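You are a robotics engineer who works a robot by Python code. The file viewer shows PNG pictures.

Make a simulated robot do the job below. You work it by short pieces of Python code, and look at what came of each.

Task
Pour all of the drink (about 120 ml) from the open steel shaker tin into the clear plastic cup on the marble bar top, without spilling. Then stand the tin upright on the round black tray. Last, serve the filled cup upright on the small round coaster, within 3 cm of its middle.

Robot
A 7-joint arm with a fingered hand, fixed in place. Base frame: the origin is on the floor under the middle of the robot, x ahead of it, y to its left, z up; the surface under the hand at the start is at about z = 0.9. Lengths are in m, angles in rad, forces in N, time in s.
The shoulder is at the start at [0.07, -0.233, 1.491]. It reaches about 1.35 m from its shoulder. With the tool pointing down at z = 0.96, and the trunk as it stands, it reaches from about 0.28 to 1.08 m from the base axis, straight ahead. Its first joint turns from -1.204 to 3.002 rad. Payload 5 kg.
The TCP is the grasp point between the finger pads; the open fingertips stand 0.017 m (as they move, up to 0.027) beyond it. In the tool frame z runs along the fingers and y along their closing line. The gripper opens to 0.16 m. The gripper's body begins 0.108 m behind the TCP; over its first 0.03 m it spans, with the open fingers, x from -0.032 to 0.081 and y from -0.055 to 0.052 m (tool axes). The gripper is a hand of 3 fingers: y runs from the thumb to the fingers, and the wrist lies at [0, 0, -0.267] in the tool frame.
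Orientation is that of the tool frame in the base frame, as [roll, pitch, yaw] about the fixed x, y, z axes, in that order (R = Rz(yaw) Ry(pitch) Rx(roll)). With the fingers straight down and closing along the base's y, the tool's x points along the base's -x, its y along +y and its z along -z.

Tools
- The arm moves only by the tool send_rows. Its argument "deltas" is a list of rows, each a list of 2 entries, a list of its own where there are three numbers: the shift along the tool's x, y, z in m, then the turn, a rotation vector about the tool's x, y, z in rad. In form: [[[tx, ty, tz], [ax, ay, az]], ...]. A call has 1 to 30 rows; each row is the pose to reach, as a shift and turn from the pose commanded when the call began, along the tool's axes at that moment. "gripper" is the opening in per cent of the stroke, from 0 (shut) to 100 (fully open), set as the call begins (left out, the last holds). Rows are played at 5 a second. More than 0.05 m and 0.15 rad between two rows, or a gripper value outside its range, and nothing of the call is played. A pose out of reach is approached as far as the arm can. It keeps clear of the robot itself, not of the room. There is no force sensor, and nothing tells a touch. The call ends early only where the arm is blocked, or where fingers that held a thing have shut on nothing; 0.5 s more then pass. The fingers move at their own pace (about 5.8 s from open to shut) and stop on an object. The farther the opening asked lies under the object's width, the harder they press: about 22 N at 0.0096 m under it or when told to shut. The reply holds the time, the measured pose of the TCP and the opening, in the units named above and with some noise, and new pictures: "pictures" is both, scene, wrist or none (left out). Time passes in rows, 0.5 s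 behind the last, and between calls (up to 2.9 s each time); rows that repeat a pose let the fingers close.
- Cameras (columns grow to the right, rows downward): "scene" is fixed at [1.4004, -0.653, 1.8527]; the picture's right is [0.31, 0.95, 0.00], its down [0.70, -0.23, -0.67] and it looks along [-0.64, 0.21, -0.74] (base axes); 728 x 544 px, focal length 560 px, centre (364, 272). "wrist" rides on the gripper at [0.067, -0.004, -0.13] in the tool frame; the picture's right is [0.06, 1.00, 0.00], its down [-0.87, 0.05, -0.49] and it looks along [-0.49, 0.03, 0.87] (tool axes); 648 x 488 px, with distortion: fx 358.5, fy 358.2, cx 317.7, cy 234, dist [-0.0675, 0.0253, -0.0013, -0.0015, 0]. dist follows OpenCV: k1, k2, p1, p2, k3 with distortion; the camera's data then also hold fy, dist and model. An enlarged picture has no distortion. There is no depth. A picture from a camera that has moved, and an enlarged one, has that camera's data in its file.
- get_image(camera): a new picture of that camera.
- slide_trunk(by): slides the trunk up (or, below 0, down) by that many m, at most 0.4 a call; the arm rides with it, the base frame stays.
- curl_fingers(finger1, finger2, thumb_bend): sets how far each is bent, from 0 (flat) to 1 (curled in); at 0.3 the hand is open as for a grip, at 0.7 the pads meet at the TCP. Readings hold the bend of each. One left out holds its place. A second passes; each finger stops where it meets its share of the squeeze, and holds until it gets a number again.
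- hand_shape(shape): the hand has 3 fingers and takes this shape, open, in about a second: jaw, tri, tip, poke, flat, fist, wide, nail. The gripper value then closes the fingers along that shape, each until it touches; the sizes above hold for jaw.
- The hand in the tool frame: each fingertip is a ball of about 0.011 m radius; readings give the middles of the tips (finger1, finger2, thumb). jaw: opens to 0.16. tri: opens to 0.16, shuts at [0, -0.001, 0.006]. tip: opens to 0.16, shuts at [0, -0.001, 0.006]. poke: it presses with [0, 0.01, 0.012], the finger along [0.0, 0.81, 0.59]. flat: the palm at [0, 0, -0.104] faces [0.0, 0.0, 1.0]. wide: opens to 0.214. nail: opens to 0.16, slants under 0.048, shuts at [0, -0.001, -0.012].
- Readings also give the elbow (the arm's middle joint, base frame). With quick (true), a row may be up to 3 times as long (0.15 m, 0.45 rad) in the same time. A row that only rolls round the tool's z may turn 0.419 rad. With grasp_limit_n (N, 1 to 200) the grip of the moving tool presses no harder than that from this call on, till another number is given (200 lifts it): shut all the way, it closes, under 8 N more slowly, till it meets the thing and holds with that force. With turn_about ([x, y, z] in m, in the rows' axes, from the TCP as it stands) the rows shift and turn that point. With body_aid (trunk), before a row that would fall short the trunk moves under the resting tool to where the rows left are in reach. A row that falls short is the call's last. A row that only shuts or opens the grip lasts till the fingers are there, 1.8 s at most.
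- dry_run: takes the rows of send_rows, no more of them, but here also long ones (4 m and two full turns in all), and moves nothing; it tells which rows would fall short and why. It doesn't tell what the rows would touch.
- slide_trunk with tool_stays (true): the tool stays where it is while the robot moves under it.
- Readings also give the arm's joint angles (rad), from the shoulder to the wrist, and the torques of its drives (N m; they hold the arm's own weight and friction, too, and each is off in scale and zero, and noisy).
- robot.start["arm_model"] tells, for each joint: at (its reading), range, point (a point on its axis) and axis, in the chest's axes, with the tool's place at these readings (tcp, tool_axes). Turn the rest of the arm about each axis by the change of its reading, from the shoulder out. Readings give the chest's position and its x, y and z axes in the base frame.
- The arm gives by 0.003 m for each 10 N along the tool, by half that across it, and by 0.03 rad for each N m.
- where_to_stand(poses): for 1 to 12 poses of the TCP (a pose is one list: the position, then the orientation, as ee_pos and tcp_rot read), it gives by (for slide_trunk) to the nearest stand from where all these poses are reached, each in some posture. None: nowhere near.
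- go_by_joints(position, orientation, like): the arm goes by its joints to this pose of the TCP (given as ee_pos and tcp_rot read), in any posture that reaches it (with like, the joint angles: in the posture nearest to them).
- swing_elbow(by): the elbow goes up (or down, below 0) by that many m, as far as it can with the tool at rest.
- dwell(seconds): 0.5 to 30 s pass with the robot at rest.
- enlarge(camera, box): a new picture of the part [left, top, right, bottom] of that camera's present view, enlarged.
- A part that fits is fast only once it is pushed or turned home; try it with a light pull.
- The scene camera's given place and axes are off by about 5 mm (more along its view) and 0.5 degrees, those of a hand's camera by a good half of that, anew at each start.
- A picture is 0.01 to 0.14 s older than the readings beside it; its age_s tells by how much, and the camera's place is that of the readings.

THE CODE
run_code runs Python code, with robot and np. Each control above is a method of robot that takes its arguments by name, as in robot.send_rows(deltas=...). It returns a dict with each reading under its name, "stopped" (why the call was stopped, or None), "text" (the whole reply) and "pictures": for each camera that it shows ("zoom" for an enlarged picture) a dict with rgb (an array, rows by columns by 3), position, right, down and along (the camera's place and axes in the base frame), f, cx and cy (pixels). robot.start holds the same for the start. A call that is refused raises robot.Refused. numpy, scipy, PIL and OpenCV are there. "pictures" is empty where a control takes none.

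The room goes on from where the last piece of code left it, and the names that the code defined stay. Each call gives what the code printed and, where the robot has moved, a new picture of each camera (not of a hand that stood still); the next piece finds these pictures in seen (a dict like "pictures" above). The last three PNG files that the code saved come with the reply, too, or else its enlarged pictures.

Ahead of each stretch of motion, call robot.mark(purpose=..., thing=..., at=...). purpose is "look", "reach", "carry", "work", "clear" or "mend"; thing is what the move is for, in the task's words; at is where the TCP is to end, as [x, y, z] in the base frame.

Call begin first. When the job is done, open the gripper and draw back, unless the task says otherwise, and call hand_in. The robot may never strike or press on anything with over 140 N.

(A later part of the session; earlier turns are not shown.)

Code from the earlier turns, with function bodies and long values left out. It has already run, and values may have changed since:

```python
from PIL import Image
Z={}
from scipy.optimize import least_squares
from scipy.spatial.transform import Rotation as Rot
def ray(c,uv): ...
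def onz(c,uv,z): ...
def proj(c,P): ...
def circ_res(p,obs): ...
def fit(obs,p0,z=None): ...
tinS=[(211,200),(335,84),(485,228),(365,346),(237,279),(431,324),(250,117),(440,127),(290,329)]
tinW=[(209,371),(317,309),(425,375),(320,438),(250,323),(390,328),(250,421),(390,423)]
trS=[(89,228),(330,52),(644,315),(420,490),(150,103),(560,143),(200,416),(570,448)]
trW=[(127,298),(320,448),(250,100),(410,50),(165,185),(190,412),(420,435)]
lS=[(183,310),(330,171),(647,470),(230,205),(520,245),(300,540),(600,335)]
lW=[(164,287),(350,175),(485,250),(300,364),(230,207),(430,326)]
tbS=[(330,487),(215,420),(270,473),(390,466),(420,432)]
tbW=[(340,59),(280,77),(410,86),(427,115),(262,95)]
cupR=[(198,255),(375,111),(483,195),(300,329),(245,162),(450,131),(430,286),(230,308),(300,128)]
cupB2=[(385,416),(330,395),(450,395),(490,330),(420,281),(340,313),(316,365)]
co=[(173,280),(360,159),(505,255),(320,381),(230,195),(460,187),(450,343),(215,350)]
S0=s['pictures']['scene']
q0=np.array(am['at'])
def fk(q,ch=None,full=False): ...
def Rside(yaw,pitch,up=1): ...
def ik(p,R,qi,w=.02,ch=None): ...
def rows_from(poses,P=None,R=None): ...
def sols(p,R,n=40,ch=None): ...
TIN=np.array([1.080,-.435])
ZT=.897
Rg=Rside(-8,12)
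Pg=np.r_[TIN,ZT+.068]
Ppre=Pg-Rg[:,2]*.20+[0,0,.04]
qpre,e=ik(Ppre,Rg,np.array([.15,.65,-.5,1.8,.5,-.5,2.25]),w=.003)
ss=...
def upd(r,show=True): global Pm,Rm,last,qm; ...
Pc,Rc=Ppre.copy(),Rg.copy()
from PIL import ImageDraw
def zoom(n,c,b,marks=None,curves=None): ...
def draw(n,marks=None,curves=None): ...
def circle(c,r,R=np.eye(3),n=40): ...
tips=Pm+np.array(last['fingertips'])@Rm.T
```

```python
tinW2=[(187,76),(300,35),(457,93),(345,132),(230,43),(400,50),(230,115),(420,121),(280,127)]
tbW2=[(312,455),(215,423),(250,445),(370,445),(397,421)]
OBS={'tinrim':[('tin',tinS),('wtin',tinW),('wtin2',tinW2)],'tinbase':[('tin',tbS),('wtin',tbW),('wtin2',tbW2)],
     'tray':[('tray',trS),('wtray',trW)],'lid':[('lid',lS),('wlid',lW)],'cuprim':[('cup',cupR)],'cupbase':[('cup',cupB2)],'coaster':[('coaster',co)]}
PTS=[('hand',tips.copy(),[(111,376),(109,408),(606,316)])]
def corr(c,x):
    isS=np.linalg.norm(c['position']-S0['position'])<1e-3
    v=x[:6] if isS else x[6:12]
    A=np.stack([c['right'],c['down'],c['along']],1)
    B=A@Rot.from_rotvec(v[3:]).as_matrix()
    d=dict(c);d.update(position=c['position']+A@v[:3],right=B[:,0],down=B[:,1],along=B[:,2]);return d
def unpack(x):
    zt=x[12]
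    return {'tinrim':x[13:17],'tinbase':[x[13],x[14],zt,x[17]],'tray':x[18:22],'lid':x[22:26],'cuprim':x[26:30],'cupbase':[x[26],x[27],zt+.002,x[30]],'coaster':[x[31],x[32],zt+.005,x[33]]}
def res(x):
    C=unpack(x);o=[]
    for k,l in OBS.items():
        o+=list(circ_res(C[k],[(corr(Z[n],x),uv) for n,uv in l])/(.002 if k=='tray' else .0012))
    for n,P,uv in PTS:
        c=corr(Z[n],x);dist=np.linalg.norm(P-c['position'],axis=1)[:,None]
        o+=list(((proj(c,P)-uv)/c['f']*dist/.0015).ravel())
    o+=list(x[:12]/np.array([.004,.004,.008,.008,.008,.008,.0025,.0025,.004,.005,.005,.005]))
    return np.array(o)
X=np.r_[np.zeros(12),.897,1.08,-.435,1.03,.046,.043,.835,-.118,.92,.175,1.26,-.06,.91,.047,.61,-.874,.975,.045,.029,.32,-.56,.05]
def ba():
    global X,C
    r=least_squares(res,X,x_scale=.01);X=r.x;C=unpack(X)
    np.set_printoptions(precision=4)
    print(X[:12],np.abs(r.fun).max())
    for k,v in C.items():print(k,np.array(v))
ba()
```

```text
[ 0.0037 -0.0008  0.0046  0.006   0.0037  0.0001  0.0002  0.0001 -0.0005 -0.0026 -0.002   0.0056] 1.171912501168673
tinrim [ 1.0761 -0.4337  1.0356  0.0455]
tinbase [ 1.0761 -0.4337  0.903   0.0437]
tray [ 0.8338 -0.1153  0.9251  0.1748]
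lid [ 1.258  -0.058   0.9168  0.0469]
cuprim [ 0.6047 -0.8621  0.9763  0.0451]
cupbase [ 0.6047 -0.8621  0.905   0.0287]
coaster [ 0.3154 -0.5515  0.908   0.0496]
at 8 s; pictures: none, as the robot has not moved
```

```python
from scipy.spatial.transform import Slerp
def mj(t): return 10*t**3-15*t**4+6*t**5
def cs(t): return .5-.5*np.cos(np.pi*t)
def bez(pts,t):
    pts=[np.array(p,float) for p in pts]
    while len(pts)>1: pts=[a*(1-t)+b*t for a,b in zip(pts,pts[1:])]
    return pts[0]
def path(ctrl,R1,n,P0=None,R0=None,prof=cs):
    P0=Pc if P0 is None else P0;R0=Rc if R0 is None else R0
    sl=Slerp([0,1],Rot.from_matrix([R0,R1]))
    return [(bez([P0]+list(ctrl),prof(k/n)),sl(min(1,prof(k/n))).as_matrix()) for k in range(1,n+1)]
def go(poses,show=True,**kw):
    global Pc,Rc
    r=robot.send_rows(deltas=rows_from(poses),**kw);upd(r,show)
    Pc,Rc=np.array(poses[-1][0]),np.array(poses[-1][1])
    print('err mm',(Pm-Pc)*1000,'rot',Rot.from_matrix(Rm@Rc.T).as_rotvec(),'stopped',r['stopped'])
    return r
def dry(poses):
    print(robot.dry_run(deltas=rows_from(poses))['text'])
ZT=.902;TIN=np.array([1.0765,-.4340])
Pg=np.r_[TIN,ZT+.062]+Rg[:,2]*.006
pp=path([Pg-Rg[:,2]*.09,Pg],Rg,12)
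dry(pp)
robot.mark(purpose='reach',thing='steel shaker tin',at=list(map(float,Pg)))
r=go(pp,gripper=75)
```

```text
every row is in reach
fingertips at the last pose, as now bent (base frame): [[1.079, -0.525, 0.976], [1.072, -0.524, 0.947], [1.1, -0.344, 0.962]]
t: 10.6
ee_pos: [1.0814, -0.4345, 0.9622]
tcp_rot: [3.134, -1.363, -0.128]
finger_gap: 0.1173
shape: jaw
bend: [0.4, 0.4, 0.41]
fingertips: [[0.0144, 0.0702, 0.0056], [-0.015, 0.0705, 0.0062], [0.0002, -0.0724, 0.0051]]
joint angles: [0.475, 0.567, -0.59, 1.319, 0.267, -0.4, 2.29]
joint torques: [35.23, 21.96, 12.76, 13.88, 2.33, 1.17, 0.07]
elbow: [0.3186, -0.5185, 1.073]
joints allow a turn about the tool's z of: [1.92, -6.283]
trunk travel left (down, up): [-0.881, 0.059]
chest position: [0.0051, -0.006, 1.4903]
chest axes: [[1.0, 0.0, -0.0042], [0.0, 1.0, 0.0044], [0.0042, -0.0044, 1.0]]
err mm [-0.9118  0.3168 -0.5525] rot [-0.0018 -0.0014  0.0042] stopped None
at 11 s; pictures: scene, wrist
```

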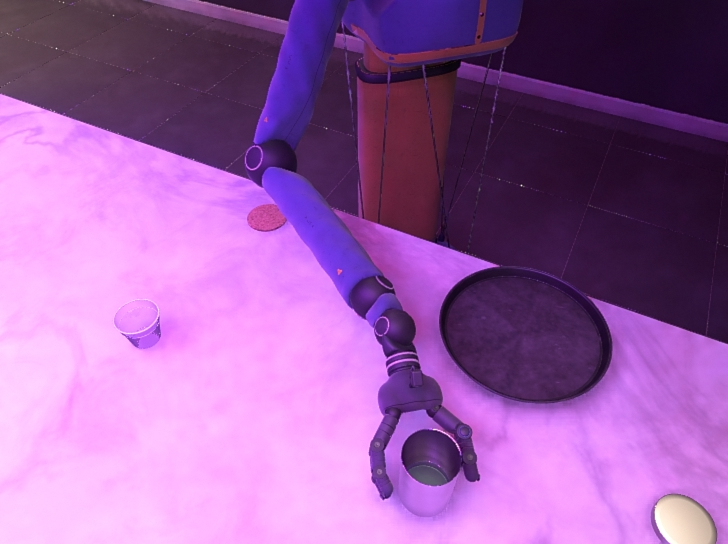

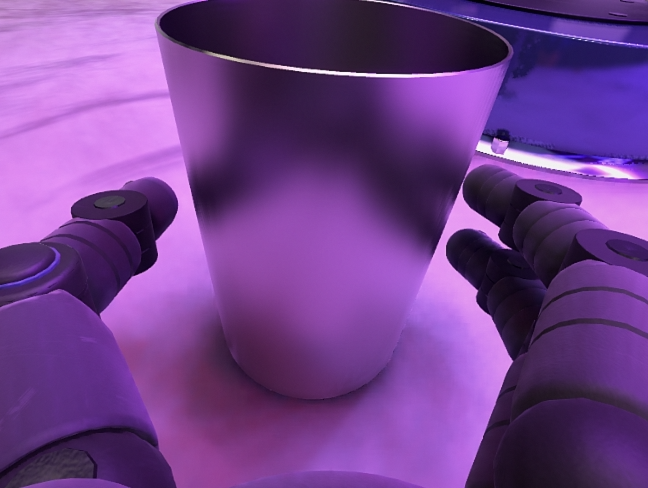

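```python
def draw(n,marks=None,curves=None):
    im=Image.fromarray(Z[n]['rgb']);d=ImageDraw.Draw(im);c=corr(Z[n],X)
    if marks is not None:
        for u,v in proj(c,marks): d.ellipse([u-2,v-2,u+2,v+2],fill=(255,255,0))
    for cv in (curves or []):
        for u,v in proj(c,cv): d.ellipse([u-1,v-1,u+1,v+1],fill=(0,255,0))
    im.save(n+'.png')
tips=Pm+np.array(last['fingertips'])@Rm.T
cv=[circle(C['tinrim'][:3],C['tinrim'][3]),circle(C['tinbase'][:3],C['tinbase'][3])]
zoom('hand2','scene',[350,395,510,525],marks=tips,curves=cv)
Z['wg']=robot.get_image(camera='wrist')['pictures']['wrist'];draw('wg',tips,cv)
```

```text
at 11 s; pictures: hand2.png, wg.png
```

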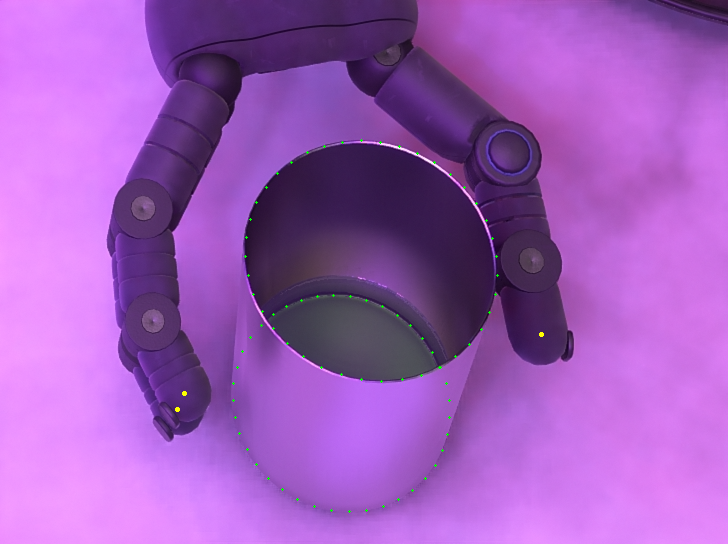

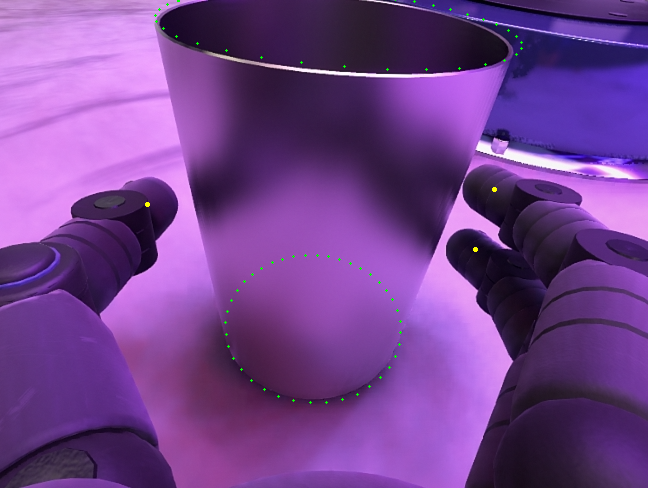

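```python
OBS['tinrim'].append(('wg',[(156,24),(513,52),(340,75),(230,60),(440,76),(490,68),(180,43),(480,25),(430,9)]))
OBS['tinbase'].append(('wg',[(315,399),(260,386),(370,380),(236,362)]))
PTS.append(('hand2',tips.copy(),[(183,395),(175,408),(540,336)]))
ba()
r=go([(Pc,Rc)],gripper=0,grasp_limit_n=20)
```

```text
[ 0.0039 -0.0011  0.002   0.0061  0.003  -0.0025  0.0012 -0.002  -0.0034 -0.0058 -0.0041  0.0028] 1.3014562716444216
tinrim [ 1.0771 -0.4335  1.0373  0.0457]
tinbase [ 1.0771 -0.4335  0.9035  0.0436]
tray [ 0.8328 -0.1146  0.9255  0.1754]
lid [ 1.2582 -0.0567  0.9184  0.0471]
cuprim [ 0.606  -0.8634  0.9769  0.0452]
cupbase [ 0.606  -0.8634  0.9055  0.0287]
coaster [ 0.3152 -0.553   0.9085  0.0497]
t: 13.1
ee_pos: [1.0814, -0.4342, 0.9619]
tcp_rot: [3.128, -1.363, -0.123]
finger_gap: 0.0794
shape: jaw
bend: [0.51, 0.5, 0.5]
fingertips: [[0.0148, 0.0499, 0.0063], [-0.0156, 0.0505, 0.006], [-0.0009, -0.0529, 0.0042]]
joint angles: [0.475, 0.567, -0.59, 1.319, 0.267, -0.401, 2.288]
joint torques: [35.54, 22.31, 12.79, 14.12, 2.61, 1.16, 0.07]
elbow: [0.3186, -0.5185, 1.073]
joints allow a turn about the tool's z of: [1.92, -6.283]
trunk travel left (down, up): [-0.881, 0.059]
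chest position: [0.0053, -0.006, 1.4904]
chest axes: [[1.0, 0.0001, -0.0043], [-0.0001, 1.0, 0.0044], [0.0043, -0.0044, 1.0]]
err mm [-0.9118  0.6168 -0.8525] rot [-0.003  -0.0013  0.0033] stopped None
at 13 s; pictures: scene, wrist
```

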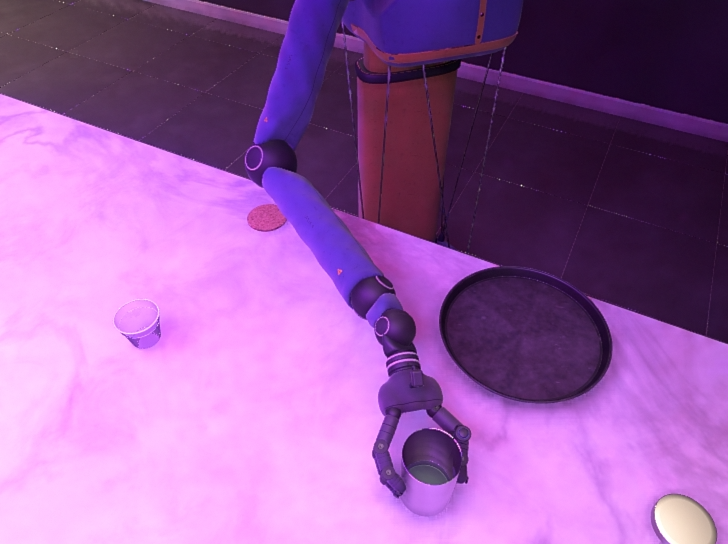

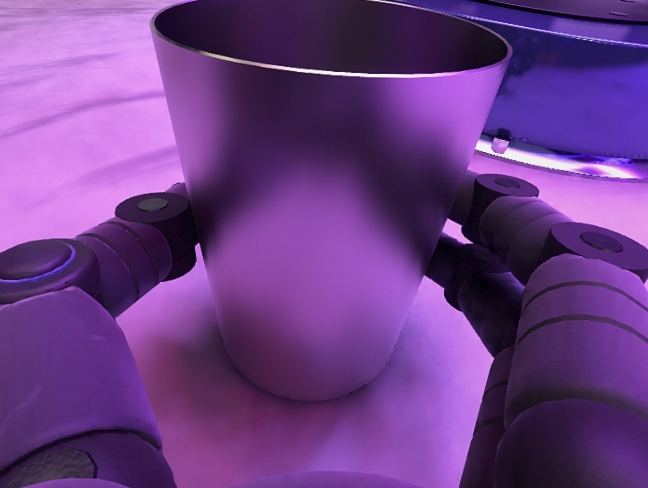

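```python
HT=.134;RT=.0457
rim_t=Rc.T@(np.array([1.0765,-.4330,1.0373])-Pm)   # rim centre in tool frame
Rtin_t=Rc.T@Rot.from_euler('z',-8,degrees=True).as_matrix()  # tin axes (fwd,left,up) in tool frame
lip_t=rim_t+Rtin_t[:,1]*RT
print(rim_t,lip_t)
CUP=np.array([.606,-.8634]);ZC=.977
PSI=-45
def pour_pose(th,sd,z,psi=None):
    psi=PSI if psi is None else psi
    Rz=Rot.from_euler('z',psi,degrees=True).as_matrix()
    Rt=Rz@Rot.from_euler('x',-th,degrees=True).as_matrix()
    R=Rt@Rtin_t.T
    lip=np.r_[CUP,z]+Rz[:,1]*sd
    return lip-R@lip_t,R
def tinR(psi,th): return Rot.from_euler('z',psi,degrees=True).as_matrix()@Rot.from_euler('x',-th,degrees=True).as_matrix()@Rtin_t.T
def tin_pts(P,R):
    A=R@Rtin_t;c=P+R@rim_t
    return np.vstack([circle(c-A[:,2]*h,RT-.002*h/HT,A,48) for h in np.linspace(0,HT,28)])
def clear(P,R):
    T=tin_pts(P,R);cr=circle(np.r_[CUP,ZC],.0452,n=60)
    hp=P+np.array([[0,-.053,.005],[0,-.062,-.02],[0,-.065,-.06],[0,-.035,-.1],[-.015,.05,.006],[-.015,.06,-.05]])@R.T
    return round(np.min(np.linalg.norm(T[:,None]-cr,axis=2)),3),round(T[:,2].min()-.903,3),round(np.min(np.linalg.norm(hp[:,None]-cr,axis=2))-.016,3)
def sim(poses,q=None,every=3,cl=True):
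    q=qm.copy() if q is None else q
    for i,(p,R) in enumerate(poses):
        q,e=ik(p,R,q,w=.01,ch=np.array(last['chest position']))
        if i%every==0 or i==len(poses)-1:
            pts=fk(q,np.array(last['chest position']),True)[2];print(i,p.round(3),q.round(2),'el',pts[3].round(2),'wr',pts[5].round(2),round(e,3),*(map(float,clear(p,R)) if cl else []))
    return q
P1,R1=pour_pose(45,-.040,1.045)
N=24;carry=[]
for k in range(1,N+1):
    u=cs(k/N)
    p=bez([Pc,Pc+[0,0,.16],[.95,-.66,1.11],[.66,-.86,1.13],P1+[0,0,.05],P1],u)
    psi=-8+(PSI+8)*cs(np.clip((u-.08)/.85,0,1))
    th=45*cs(np.clip((k/N-.55)/.45,0,1))
    carry.append((p,tinR(psi,th)))
print(np.linalg.norm(np.diff([Pc]+[p for p,_ in carry],axis=0),axis=1))
q=sim(carry,every=2)
pour=[pour_pose(t,np.interp(t,[45,70,95,120],[-.04,-.02,-.016,-.01]),np.interp(t,[45,70,90,120],[1.045,1.005,.998,.998])) for t in range(50,121,5)]
q=sim(pour,q,2)
```

```text
[ 0.0727 -0.0005 -0.0206] [ 0.0727 -0.0462 -0.0206]
[0.0034 0.0098 0.0152 0.0198 0.0246 0.031  0.0396 0.0496 0.0599 0.0687 0.0747 0.0771 0.0755 0.07   0.0615 0.0511 0.04   0.0296 0.0206 0.0137 0.0089 0.0056
 0.0032 0.0011]
0 [ 1.082 -0.435  0.966] [ 0.48  0.57 -0.58  1.3   0.26 -0.39  2.3 ] el [ 0.32 -0.52  1.08] wr [ 0.82 -0.4   1.02] 0.0 0.548 0.005 0.5
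2 [ 1.08  -0.438  0.991] [ 0.48  0.59 -0.57  1.35  0.24 -0.43  2.3 ] el [ 0.32 -0.53  1.08] wr [ 0.82 -0.4   1.05] 0.0 0.545 0.029 0.497
4 [ 1.068 -0.456  1.029] [ 0.47  0.64 -0.54  1.43  0.2  -0.48  2.33] el [ 0.31 -0.55  1.09] wr [ 0.81 -0.42  1.08] 0.0 0.524 0.067 0.478
6 [ 1.032 -0.503  1.066] [ 0.41  0.73 -0.48  1.54  0.16 -0.54  2.38] el [ 0.27 -0.59  1.11] wr [ 0.77 -0.46  1.12] 0.0 0.467 0.105 0.425
8 [ 0.962 -0.583  1.093] [ 0.28  0.86 -0.39  1.67  0.18 -0.6   2.46] el [ 0.21 -0.65  1.14] wr [ 0.71 -0.52  1.15] 0.0 0.366 0.131 0.331
10 [ 0.861 -0.684  1.105] [ 0.03  1.02 -0.24  1.79  0.27 -0.66  2.56] el [ 0.12 -0.7   1.19] wr [ 0.62 -0.59  1.16] 0.0 0.231 0.143 0.209
12 [ 0.746 -0.785  1.103] [-0.35  1.12  0.01  1.87  0.39 -0.7   2.65] el [ 0.02 -0.74  1.25] wr [ 0.52 -0.65  1.16] 0.0 0.097 0.141 0.112
14 [ 0.644 -0.866  1.09 ] [-0.65  1.08  0.26  1.89  0.47 -0.7   2.6 ] el [-0.06 -0.73  1.26] wr [ 0.44 -0.7   1.15] 0.0 0.053 0.126 0.084
16 [ 0.573 -0.919  1.071] [-0.79  1.05  0.33  1.87  0.57 -0.71  2.45] el [-0.09 -0.73  1.28] wr [ 0.39 -0.73  1.12] 0.0 0.028 0.101 0.068
18 [ 0.535 -0.946  1.05 ] [-0.84  1.08  0.29  1.83  0.69 -0.73  2.25] el [-0.1  -0.73  1.29] wr [ 0.37 -0.75  1.1 ] 0.0 0.044 0.075 0.035
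20 [ 0.522 -0.955  1.034] [-0.83  1.12  0.19  1.79  0.81 -0.75  2.05] el [-0.08 -0.74  1.3 ] wr [ 0.36 -0.75  1.08] 0.0 0.052 0.058 0.02
22 [ 0.52  -0.956  1.025] [-0.79  1.14  0.11  1.77  0.88 -0.77  1.92] el [-0.07 -0.74  1.3 ] wr [ 0.36 -0.74  1.07] 0.0 0.046 0.05 0.02
23 [ 0.52  -0.956  1.024] [-0.79  1.15  0.1   1.76  0.89 -0.77  1.9 ] el [-0.06 -0.75  1.3 ] wr [ 0.36 -0.74  1.06] 0.0 0.045 0.049 0.02
0 [ 0.522 -0.954  1.024] [-0.76  1.16  0.05  1.76  0.94 -0.79  1.8 ] el [-0.05 -0.75  1.3 ] wr [ 0.37 -0.74  1.06] 0.0 0.041 0.049 0.021
2 [ 0.527 -0.949  1.023] [-0.67  1.17 -0.05  1.74  1.03 -0.8   1.58] el [-0.04 -0.75  1.3 ] wr [ 0.38 -0.73  1.05] 0.0 0.03 0.053 0.022
4 [ 0.534 -0.942  1.023] [-0.58  1.16 -0.14  1.72  1.11 -0.8   1.34] el [-0.02 -0.74  1.28] wr [ 0.39 -0.72  1.04] 0.0 0.018 0.058 0.023
6 [ 0.538 -0.938  1.034] [-0.54  1.17 -0.2   1.72  1.18 -0.8   1.12] el [-0.01 -0.75  1.28] wr [ 0.39 -0.72  1.04] 0.0 0.02 0.077 0.026
8 [ 0.544 -0.932  1.044] [-0.49  1.17 -0.25  1.72  1.24 -0.79  0.9 ] el [-0.   -0.74  1.27] wr [ 0.4  -0.71  1.04] 0.0 0.022 0.095 0.028
10 [ 0.552 -0.924  1.057] [-0.45  1.17 -0.29  1.72  1.29 -0.77  0.68] el [ 0.   -0.74  1.27] wr [ 0.41 -0.7   1.05] 0.0 0.026 0.095 0.031
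12 [ 0.562 -0.915  1.067] [-0.4   1.16 -0.32  1.72  1.33 -0.75  0.46] el [ 0.01 -0.74  1.26] wr [ 0.41 -0.69  1.05] 0.0 0.031 0.095 0.035
14 [ 0.573 -0.904  1.076] [-0.36  1.15 -0.36  1.72  1.36 -0.72  0.25] el [ 0.02 -0.74  1.25] wr [ 0.42 -0.69  1.05] 0.0 0.034 0.095 0.04
at 13 s; pictures: none, as the robot has not moved
```

```python
def trap(N,a=.25,b=.3):
    t=np.linspace(0,1,2001);v=np.minimum(np.sin(np.pi/2*np.clip(t/a,0,1)),np.sin(np.pi/2*np.clip((1-t)/b,0,1)))
    sv=np.cumsum(v);sv=(sv-sv[0])/(sv[-1]-sv[0]);return np.interp(np.arange(1,N+1)/N,t,sv)
def arc(ctrl,us):
    t=np.linspace(0,1,600);P=np.array([bez(ctrl,x) for x in t]);L=np.r_[0,np.cumsum(np.linalg.norm(np.diff(P,axis=0),axis=1))]
    return np.stack([np.interp(us*L[-1],L,P[:,i]) for i in range(3)],1)
PSI=-48
P1,R1=pour_pose(45,-.040,1.050)
N=30;us=trap(N,.22,.4)
PP=arc([Pc,Pc+[0,0,.16],[.93,-.66,1.11],[.62,-.89,1.14],P1+[0,0,.06],P1],us)
carry=[(PP[k],tinR(-8+(PSI+8)*np.interp(us[k],[0,.05,.15,.85,.95,1],[0,0,.08,.92,1,1]),45*cs(np.clip(((k+1)/N-.6)/.4,0,1)))) for k in range(N)]
def steps(ps):
    a=[(Pc,Rc)]+ps
    return max(np.linalg.norm(y[0]-x[0]) for x,y in zip(a,a[1:])),max(Rot.from_matrix(x[1].T@y[1]).magnitude() for x,y in zip(a,a[1:]))
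print(steps(carry),np.min([clear(*x) for x in carry[3:]],axis=0))
pour=[pour_pose(t,np.interp(t,[45,70,95,120],[-.04,-.02,-.016,-.01]),np.interp(t,[45,70,90,120],[1.05,1.005,.998,.998])) for t in range(55,126,5)]
dry(carry[1::2]+pour)
q=sim(carry+pour,every=6)
```

```text
(np.float64(0.03700271100547565), 0.10322503867586416) [0.034 0.054 0.021]
every row is in reach
fingertips at the last pose, as now bent (base frame): [[0.611, -0.878, 1.112], [0.589, -0.889, 1.129], [0.555, -0.921, 1.036]]
0 [ 1.082 -0.435  0.967] [ 0.48  0.57 -0.58  1.3   0.25 -0.4   2.3 ] el [ 0.32 -0.52  1.08] wr [ 0.82 -0.4   1.02] 0.0 0.548 0.006 0.5
6 [ 1.012 -0.521  1.074] [ 0.38  0.74 -0.47  1.59  0.23 -0.61  2.36] el [ 0.26 -0.6   1.11] wr [ 0.76 -0.46  1.13] 0.0 0.441 0.113 0.401
12 [ 0.858 -0.677  1.108] [ 0.06  0.98 -0.27  1.81  0.35 -0.75  2.48] el [ 0.13 -0.69  1.17] wr [ 0.62 -0.56  1.16] 0.0 0.234 0.146 0.214
18 [ 0.691 -0.823  1.108] [-0.48  1.12  0.1   1.91  0.51 -0.8   2.61] el [-0.01 -0.74  1.26] wr [ 0.49 -0.66  1.16] 0.0 0.073 0.146 0.1
24 [ 0.545 -0.933  1.072] [-0.84  1.15  0.24  1.87  0.79 -0.86  2.17] el [-0.07 -0.75  1.32] wr [ 0.39 -0.72  1.12] 0.0 0.042 0.097 0.053
30 [ 0.52  -0.948  1.027] [-0.67  1.19 -0.07  1.76  1.07 -0.87  1.65] el [-0.03 -0.75  1.3 ] wr [ 0.38 -0.72  1.06] 0.0 0.038 0.054 0.021
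36 [ 0.537 -0.932  1.039] [-0.45  1.16 -0.29  1.72  1.29 -0.85  0.94] el [ 0.   -0.74  1.27] wr [ 0.4  -0.7   1.04] 0.0 0.021 0.087 0.027
42 [ 0.565 -0.907  1.072] [-0.32  1.14 -0.39  1.71  1.42 -0.77  0.28] el [ 0.03 -0.74  1.25] wr [ 0.43 -0.68  1.05] 0.0 0.034 0.095 0.037
44 [ 0.576 -0.897  1.079] [-0.28  1.13 -0.42  1.71  1.44 -0.74  0.09] el [ 0.03 -0.73  1.24] wr [ 0.43 -0.67  1.05] 0.0 0.033 0.095 0.043
at 13 s; pictures: scene, wrist
```

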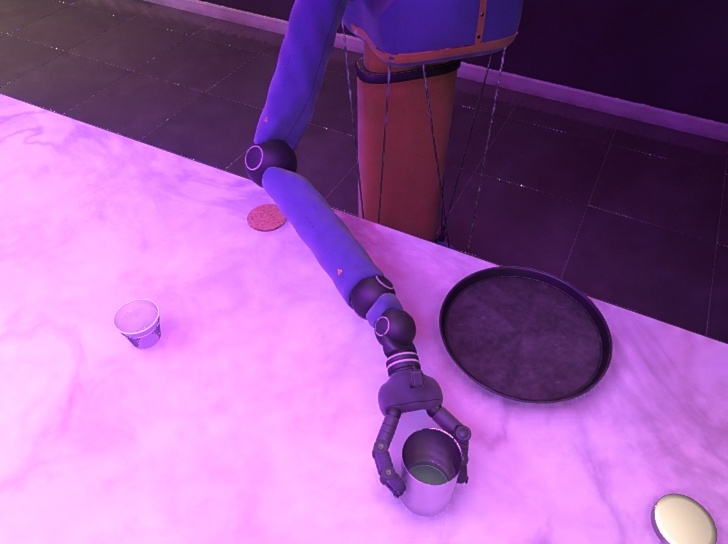

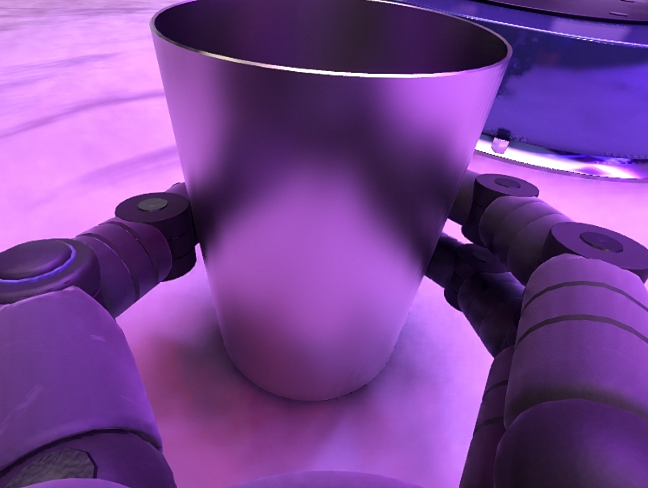

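```python
robot.mark(purpose='carry',thing='steel shaker tin',at=list(map(float,P1)))
r=go(carry)
```

```text
t: 19.6
ee_pos: [0.5155, -0.9516, 1.03]
tcp_rot: [1.777, -0.763, 0.436]
finger_gap: 0.0793
shape: jaw
bend: [0.51, 0.51, 0.5]
fingertips: [[0.0151, 0.0491, 0.0059], [-0.0156, 0.0505, 0.006], [-0.0009, -0.0529, 0.0042]]
joint angles: [-0.766, 1.187, 0.035, 1.801, 1.012, -0.871, 1.838]
joint torques: [3.44, 38.73, 16.8, 4.68, 3.63, 1.23, 0.02]
elbow: [-0.0491, -0.7565, 1.3146]
joints allow a turn about the tool's z of: [3.316, -5.061]
trunk travel left (down, up): [-0.881, 0.059]
chest position: [0.0025, -0.0104, 1.4916]
chest axes: [[1.0, 0.0, -0.0012], [0.0, 1.0, 0.0069], [0.0012, -0.0069, 1.0]]
err mm [-0.2307 -0.167   0.643 ] rot [ 0.0005  0.0011 -0.0042] stopped None
at 20 s; pictures: scene, wrist
```

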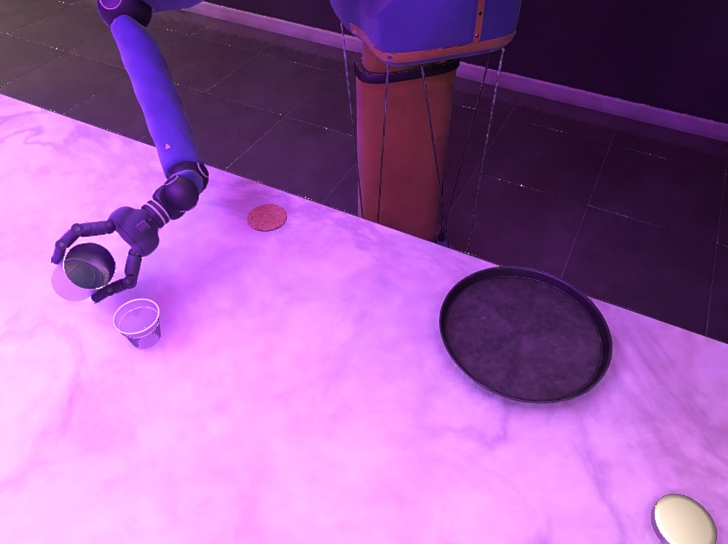

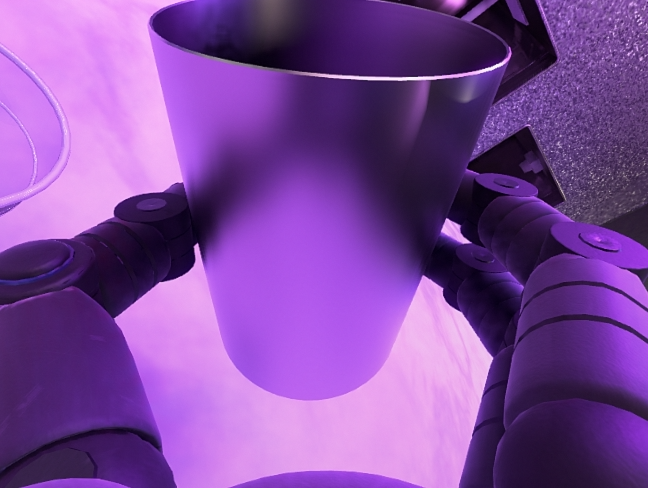

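```python
def model():
    A=Rm@Rtin_t;c=Pm+Rm@rim_t
    return Pm+np.array(last['fingertips'])@Rm.T,[circle(c,RT,A),circle(c-A[:,2]*HT,.0436,A),circle(C['cuprim'][:3],C['cuprim'][3]),circle(C['cupbase'][:3],C['cupbase'][3])]
tips,cv=model()
zoom('p45','scene',[30,205,210,360],tips,cv)
Z['w45']=robot.get_image(camera='wrist')['pictures']['wrist'];draw('w45',tips,cv)
```

```text
at 20 s; pictures: p45.png, w45.png
```

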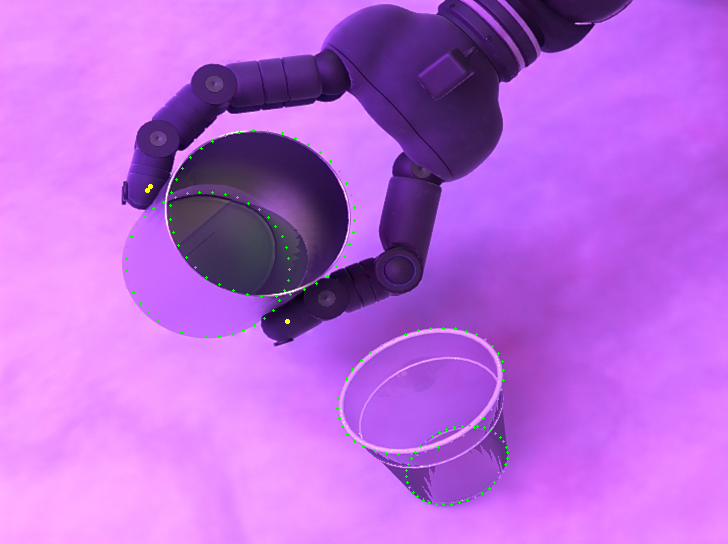

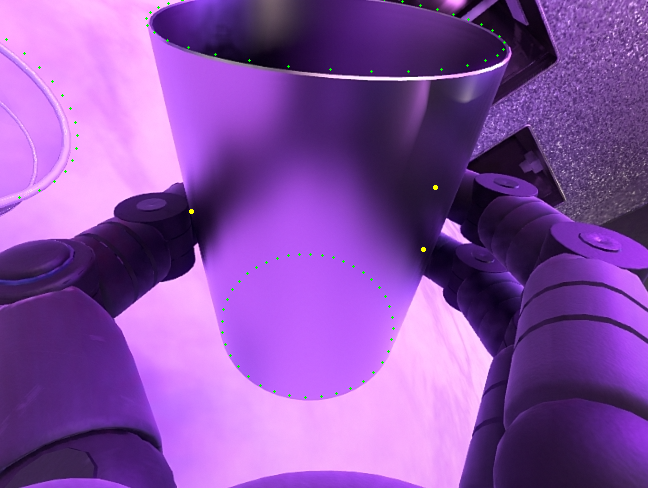

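```python
OBS['cuprim'].append(('w45',[(1,43),(70,140),(45,84),(50,183),(15,203)]))
PTS.append(('p45',np.vstack([tips[0],tips[2],Pm+Rm@rim_t]),[(146,187),(283,322),(258,213)]))
ba()
g=np.linspace(-.045,.045,91);xx,yy,zz=np.meshgrid(g,g,np.arange(.0005,.132,.001));ins=np.hypot(xx,yy)<.043+.002*zz/.132
yy,zz=yy[ins],zz[ins]
for th in range(60,93,3):
    t=np.radians(th);print(th,int(np.sum((zz-.132)*np.cos(t)-(yy-.045)*np.sin(t)<0)/1000),end='; ')
CUP=np.array(C['cuprim'][:2]);ZC=C['cuprim'][2]
from scipy.interpolate import PchipInterpolator as Pch
fs=Pch([45,60,70,95,120],[-.04,-.026,-.019,-.015,-.008]);fz=Pch([45,60,70,90,120],[1.05,ZC+.040,ZC+.026,ZC+.018,ZC+.018])
fth=Pch([0,.4,1.2,2.0,3.0,6.0,7.0,8.0,9.0,9.6],[45,47,58,67,73,86,92,102,114,118])
ths=fth(np.arange(1,49)*.2)
pour=[pour_pose(t,float(fs(t)),float(fz(t))) for t in ths]
print();print(steps(pour),np.min([clear(*x) for x in pour],axis=0))
dry(pour[1::2])
```

```text
[ 0.0021 -0.0004  0.0041  0.0063  0.0055 -0.0011  0.0015 -0.0021 -0.0029 -0.006  -0.0048  0.0035] 1.4151792420803166
tinrim [ 1.0771 -0.4337  1.0371  0.0456]
tinbase [ 1.0771 -0.4337  0.9027  0.0432]
tray [ 0.8335 -0.1143  0.9248  0.1754]
lid [ 1.2587 -0.0574  0.9181  0.047 ]
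cuprim [ 0.6052 -0.8615  0.9757  0.0451]
cupbase [ 0.6052 -0.8615  0.9047  0.0287]
coaster [ 0.3156 -0.5507  0.9077  0.0496]
60 329; 63 282; 66 237; 69 193; 72 153; 75 115; 78 81; 81 51; 84 25; 87 7; 90 0; 
(np.float64(0.004657755542817059), 0.05569036830455738) [0.016 0.047 0.02 ]
every row is in reach
fingertips at the last pose, as now bent (base frame): [[0.601, -0.884, 1.107], [0.578, -0.897, 1.121], [0.552, -0.921, 1.023]]
at 20 s; pictures: scene, wrist
```

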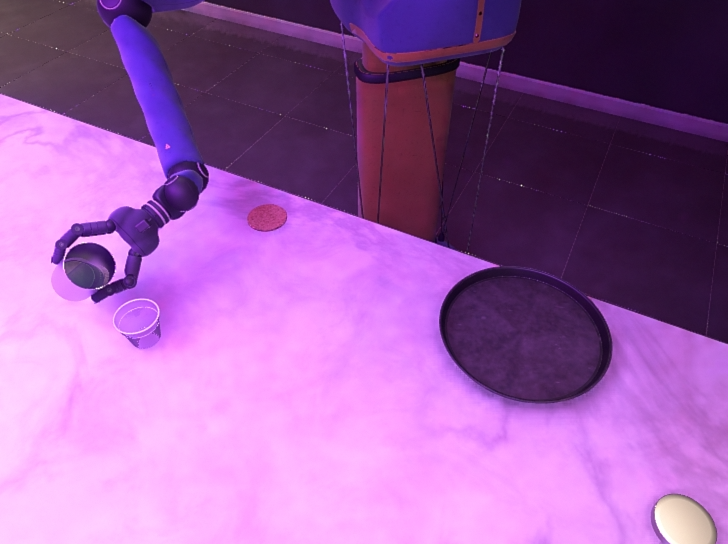

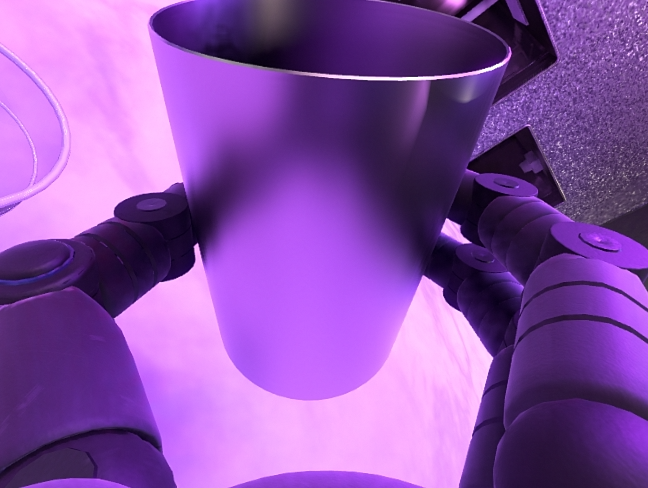

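```python
PZ=lambda t:pour_pose(t,float(fs(t)),float(fz(t)))
p1=[PZ(45+25*cs(k/12)) for k in range(1,13)]
robot.mark(purpose='work',thing='pour the drink from the tin into the clear plastic cup',at=list(map(float,PZ(116)[0])))
r=go(p1)
tips,cv=model()
zoom('p70','scene',[40,225,210,360],tips,cv)
```

```text
t: 22.3
ee_pos: [0.5294, -0.9373, 1.0187]
tcp_rot: [1.648, -0.34, 0.51]
finger_gap: 0.0793
shape: jaw
bend: [0.51, 0.51, 0.5]
fingertips: [[0.0151, 0.0491, 0.0059], [-0.0157, 0.0486, 0.0059], [-0.0002, -0.0541, 0.0043]]
joint angles: [-0.511, 1.171, -0.243, 1.742, 1.232, -0.867, 1.246]
joint torques: [5.84, 44.65, 15.8, 5.15, 3.23, 1.59, 0.13]
elbow: [-0.0093, -0.7463, 1.2754]
joints allow a turn about the tool's z of: [3.665, -4.363]
trunk travel left (down, up): [-0.881, 0.059]
chest position: [0.0029, -0.0102, 1.4916]
chest axes: [[1.0, 0.0, -0.0015], [0.0, 1.0, 0.0068], [0.0015, -0.0068, 1.0]]
err mm [-0.6371 -1.4214 -0.5818] rot [ 0.0008  0.0018 -0.    ] stopped None
at 22 s; pictures: scene, wrist, p70.png
```

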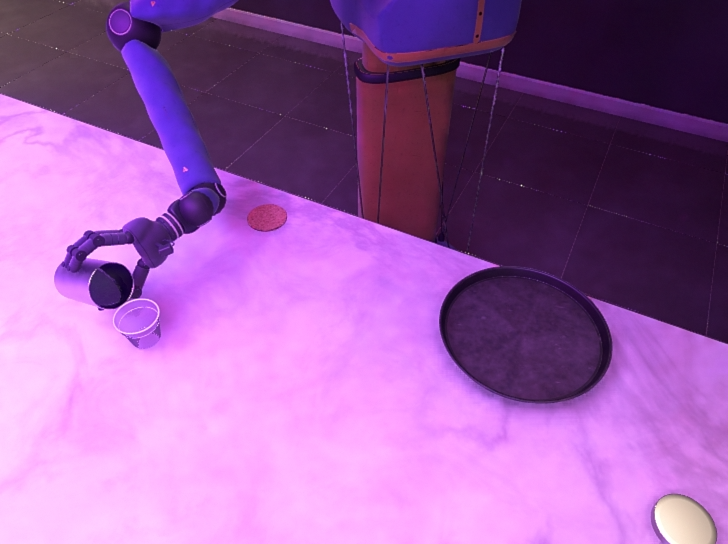

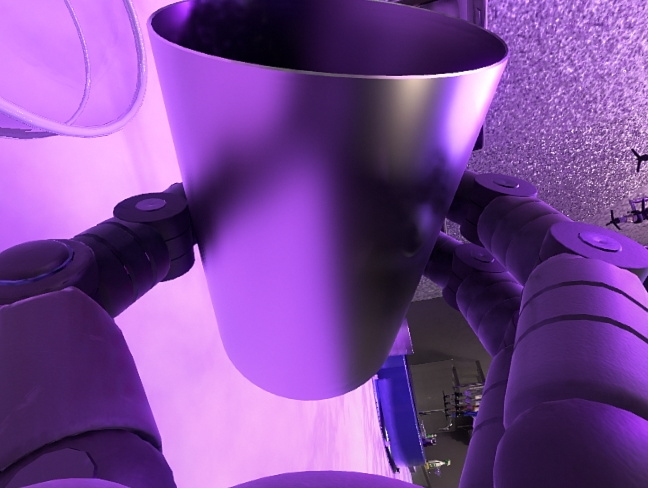

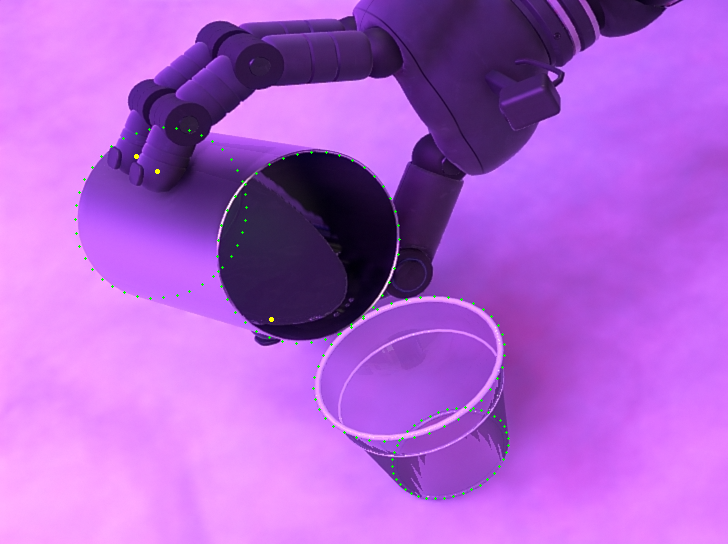

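```python
Z['w70']=robot.get_image(camera='wrist')['pictures']['wrist']
OBS['cuprim'].append(('w70',[(134,1),(147,70),(135,112),(85,136),(40,128),(2,110)]))
ba()
tips,cv=model();lip=Pm+Rm@lip_t
draw('w70',np.array([lip,[lip[0],lip[1],ZC]]),cv)
draw('p70',np.array([lip,[lip[0],lip[1],ZC],[lip[0],lip[1],.905]]),cv)
print(Rot.from_euler('z',PSI,degrees=True).as_matrix().T@(lip-C['cuprim'][:3]))
```

```text
[ 0.002  -0.0008  0.0043  0.0058  0.0057 -0.0015  0.0013 -0.002  -0.0028 -0.0058 -0.0043  0.0034] 1.5130800149414325
tinrim [ 1.0771 -0.4336  1.037   0.0456]
tinbase [ 1.0771 -0.4336  0.9029  0.0433]
tray [ 0.8336 -0.1142  0.9247  0.1754]
lid [ 1.2587 -0.0571  0.918   0.047 ]
cuprim [ 0.6059 -0.8612  0.9758  0.045 ]
cupbase [ 0.6059 -0.8612  0.9049  0.0287]
coaster [ 0.3165 -0.5508  0.9079  0.0496]
[ 0.0003 -0.0211  0.0252]
at 23 s; pictures: w70.png, p70.png
```

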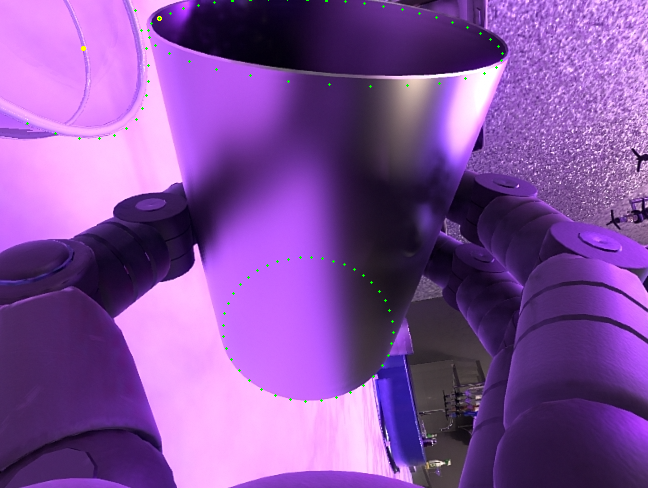

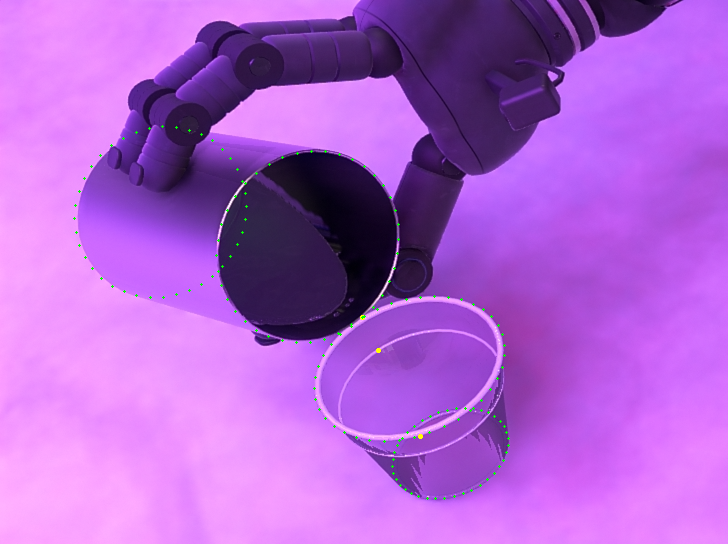

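```python
CUP=np.array(C['cuprim'][:2])
fs=Pch([45,60,70,76,95,120],[-.04,-.026,-.019,-.016,-.014,-.008])
fth=Pch([0,.2,.8,2.2,3.6,4.4,5.2,5.8,6.0],[70,70.6,74,80,87,94,105,113.5,115])
p2=[PZ(float(t)) for t in fth(np.arange(1,31)*.2)]
print(steps(p2),np.min([clear(*x) for x in p2],axis=0))
r=go(p2)
zoom('p115','scene',[40,215,210,360])
```

```text
(np.float64(0.005356352434323297), 0.05335969188915992) [0.015 0.056 0.023]
t: 29.8
ee_pos: [0.566, -0.9038, 1.0671]
tcp_rot: [1.476, 0.429, 0.508]
finger_gap: 0.0793
shape: jaw
bend: [0.51, 0.51, 0.5]
fingertips: [[0.0151, 0.0491, 0.0059], [-0.0157, 0.0486, 0.0059], [-0.0002, -0.0541, 0.0043]]
joint angles: [-0.393, 0.927, -0.089, 1.761, 1.23, -0.607, 0.15]
joint torques: [5.95, 41.15, 15.32, 9.91, 2.45, 1.73, 0.18]
elbow: [-0.0234, -0.6801, 1.1614]
joints allow a turn about the tool's z of: [4.363, -3.142]
trunk travel left (down, up): [-0.881, 0.059]
chest position: [0.002, -0.0093, 1.4906]
chest axes: [[1.0, 0.0, -0.0016], [0.0, 1.0, 0.0062], [0.0016, -0.0062, 1.0]]
err mm [ 0.0711  0.1799 -0.2929] rot [0.0001 0.0033 0.0046] stopped None
at 30 s; pictures: scene, wrist, p115.png
```

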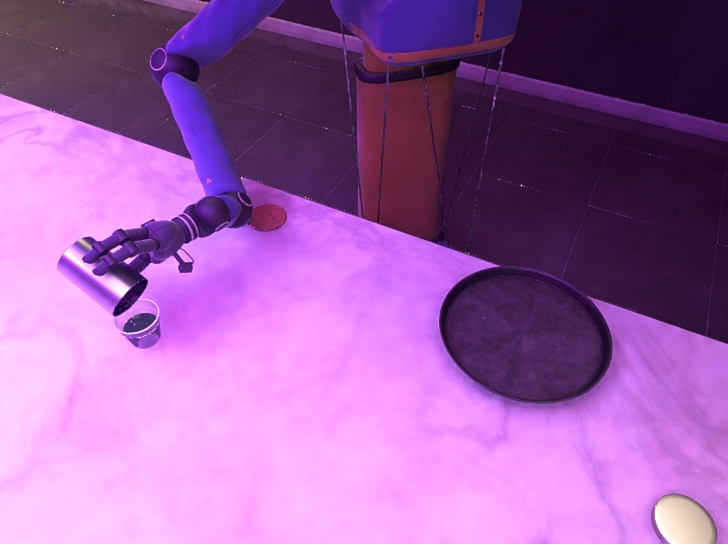

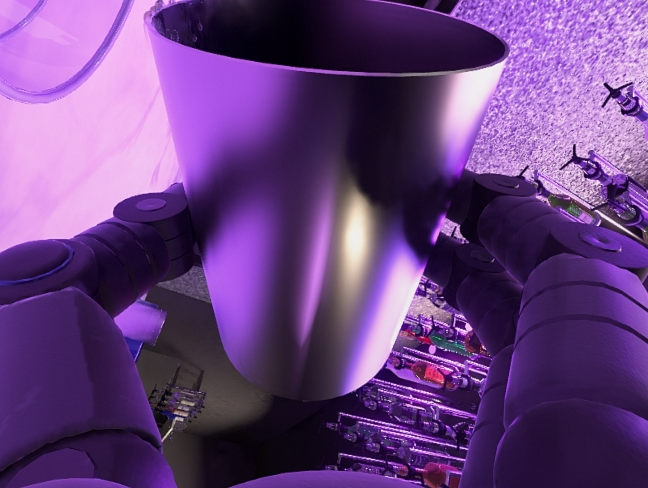

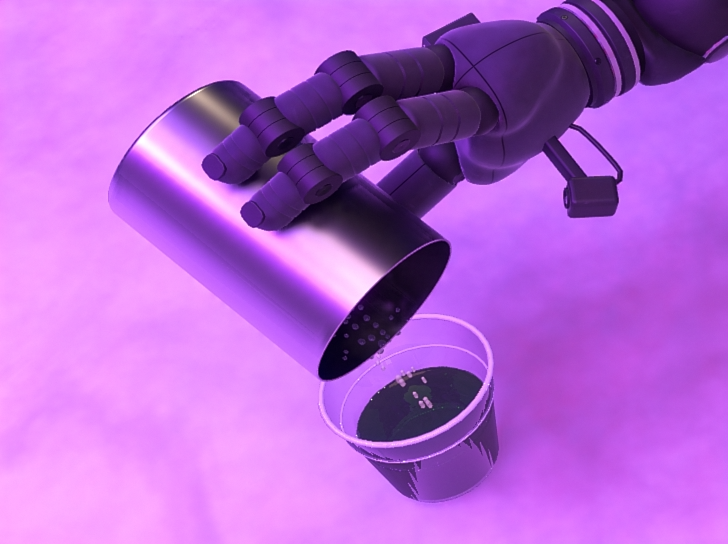

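```python
r=upd(robot.dwell(seconds=2),False)
zoom('p115b','scene',[90,265,190,360])
zoom('w115','wrist',[60,0,280,140])
```

```text
at 34 s; pictures: scene, wrist, p115b.png, w115.png
```

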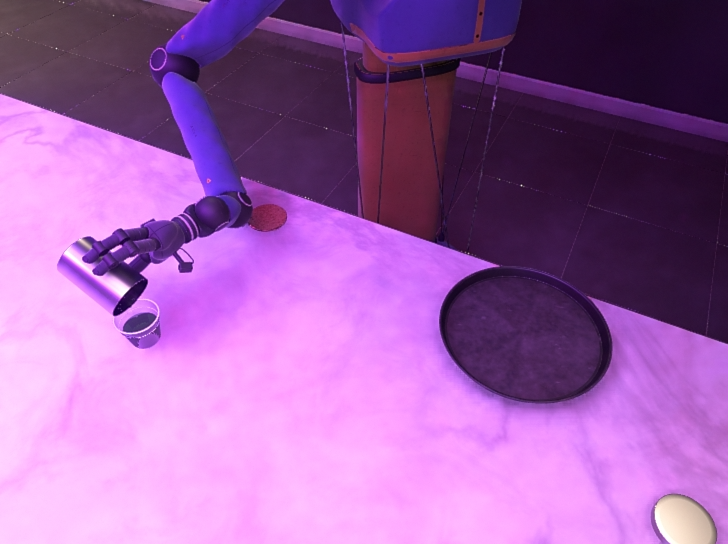

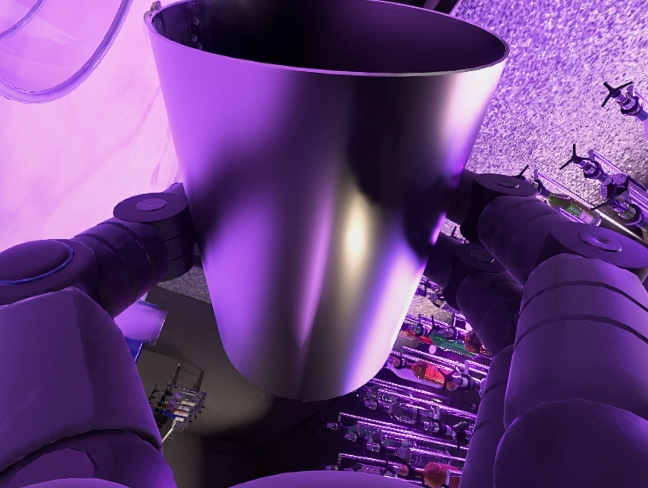

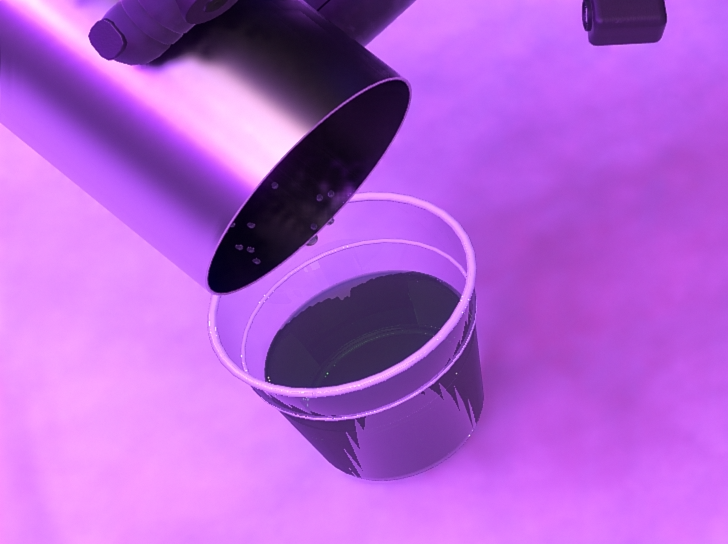

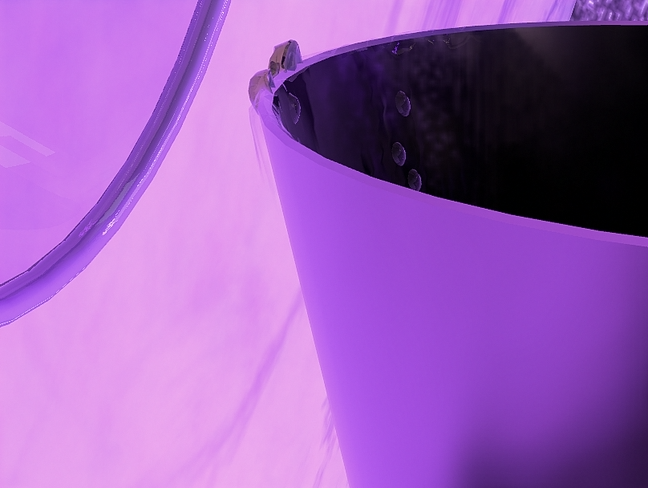

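```python
cx,cy=C['cuprim'][:2]
def rad(h): return .0280+(.0425-.0280)*h/.072
for h in (.034,.036,.038,.040,.042):
    r0=rad(.002);r1=rad(h);print(h,np.pi*(h-.002)/3*(r0*r0+r0*r1+r1*r1)*1e6)
surf=[(266,365),(275,335),(310,301),(360,277),(400,271),(440,278),(460,295)]
for z in (.936,.94,.944,.948): print(fit([(corr(Z['p115b'],X),surf)],[cx,cy,z,.036],z))
zoom('p115c','scene',[90,265,190,360],curves=[circle([cx,cy,.903+.04],rad(.04))])
zoom('w115c','wrist',[60,0,280,140])
```

```text
0.034 100.89303023610842
0.036 108.61141231155634
0.038 116.50821066978942
0.04 124.58546395233667
0.042 132.8452108007272
(array([ 0.6002, -0.8629,  0.936 ,  0.0362]), np.float64(0.0006))
(array([ 0.6037, -0.862 ,  0.94  ,  0.036 ]), np.float64(0.0006))
(array([ 0.6072, -0.861 ,  0.944 ,  0.0358]), np.float64(0.0006))
(array([ 0.6107, -0.8601,  0.948 ,  0.0357]), np.float64(0.0006))
at 34 s; pictures: p115c.png, w115c.png
```

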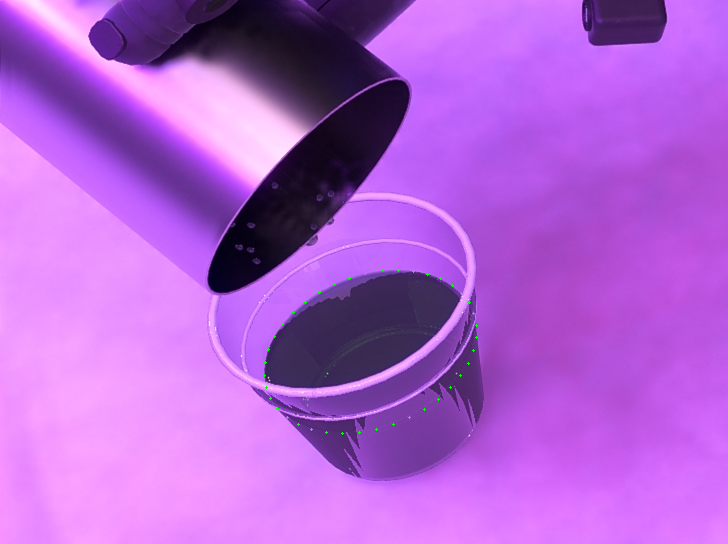

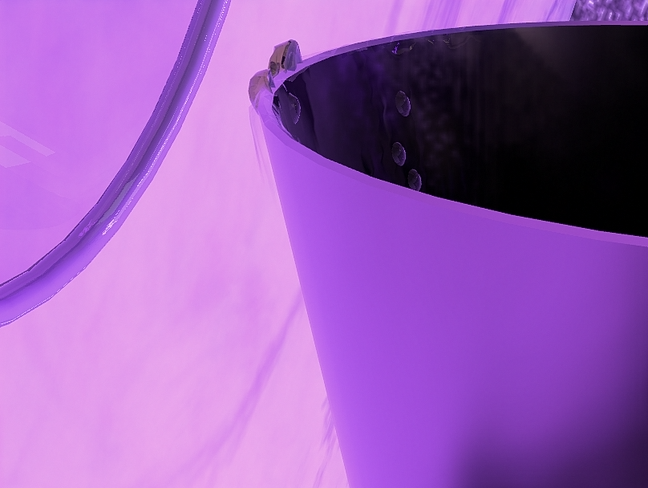

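```python
zoom('tray2','scene',[425,250,625,420])
for n in('tray2','wtray'):
    im=(255*np.clip(Z[n]['rgb']/255*2.5,0,1)**.7).astype(np.uint8);Z[n+'b']=dict(Z[n],rgb=im)
    draw(n+'b',curves=[circle([.8336,-.1142,.907],.163)])
```

```text
at 34 s; pictures: tray2.png, tray2b.png, wtrayb.png
```

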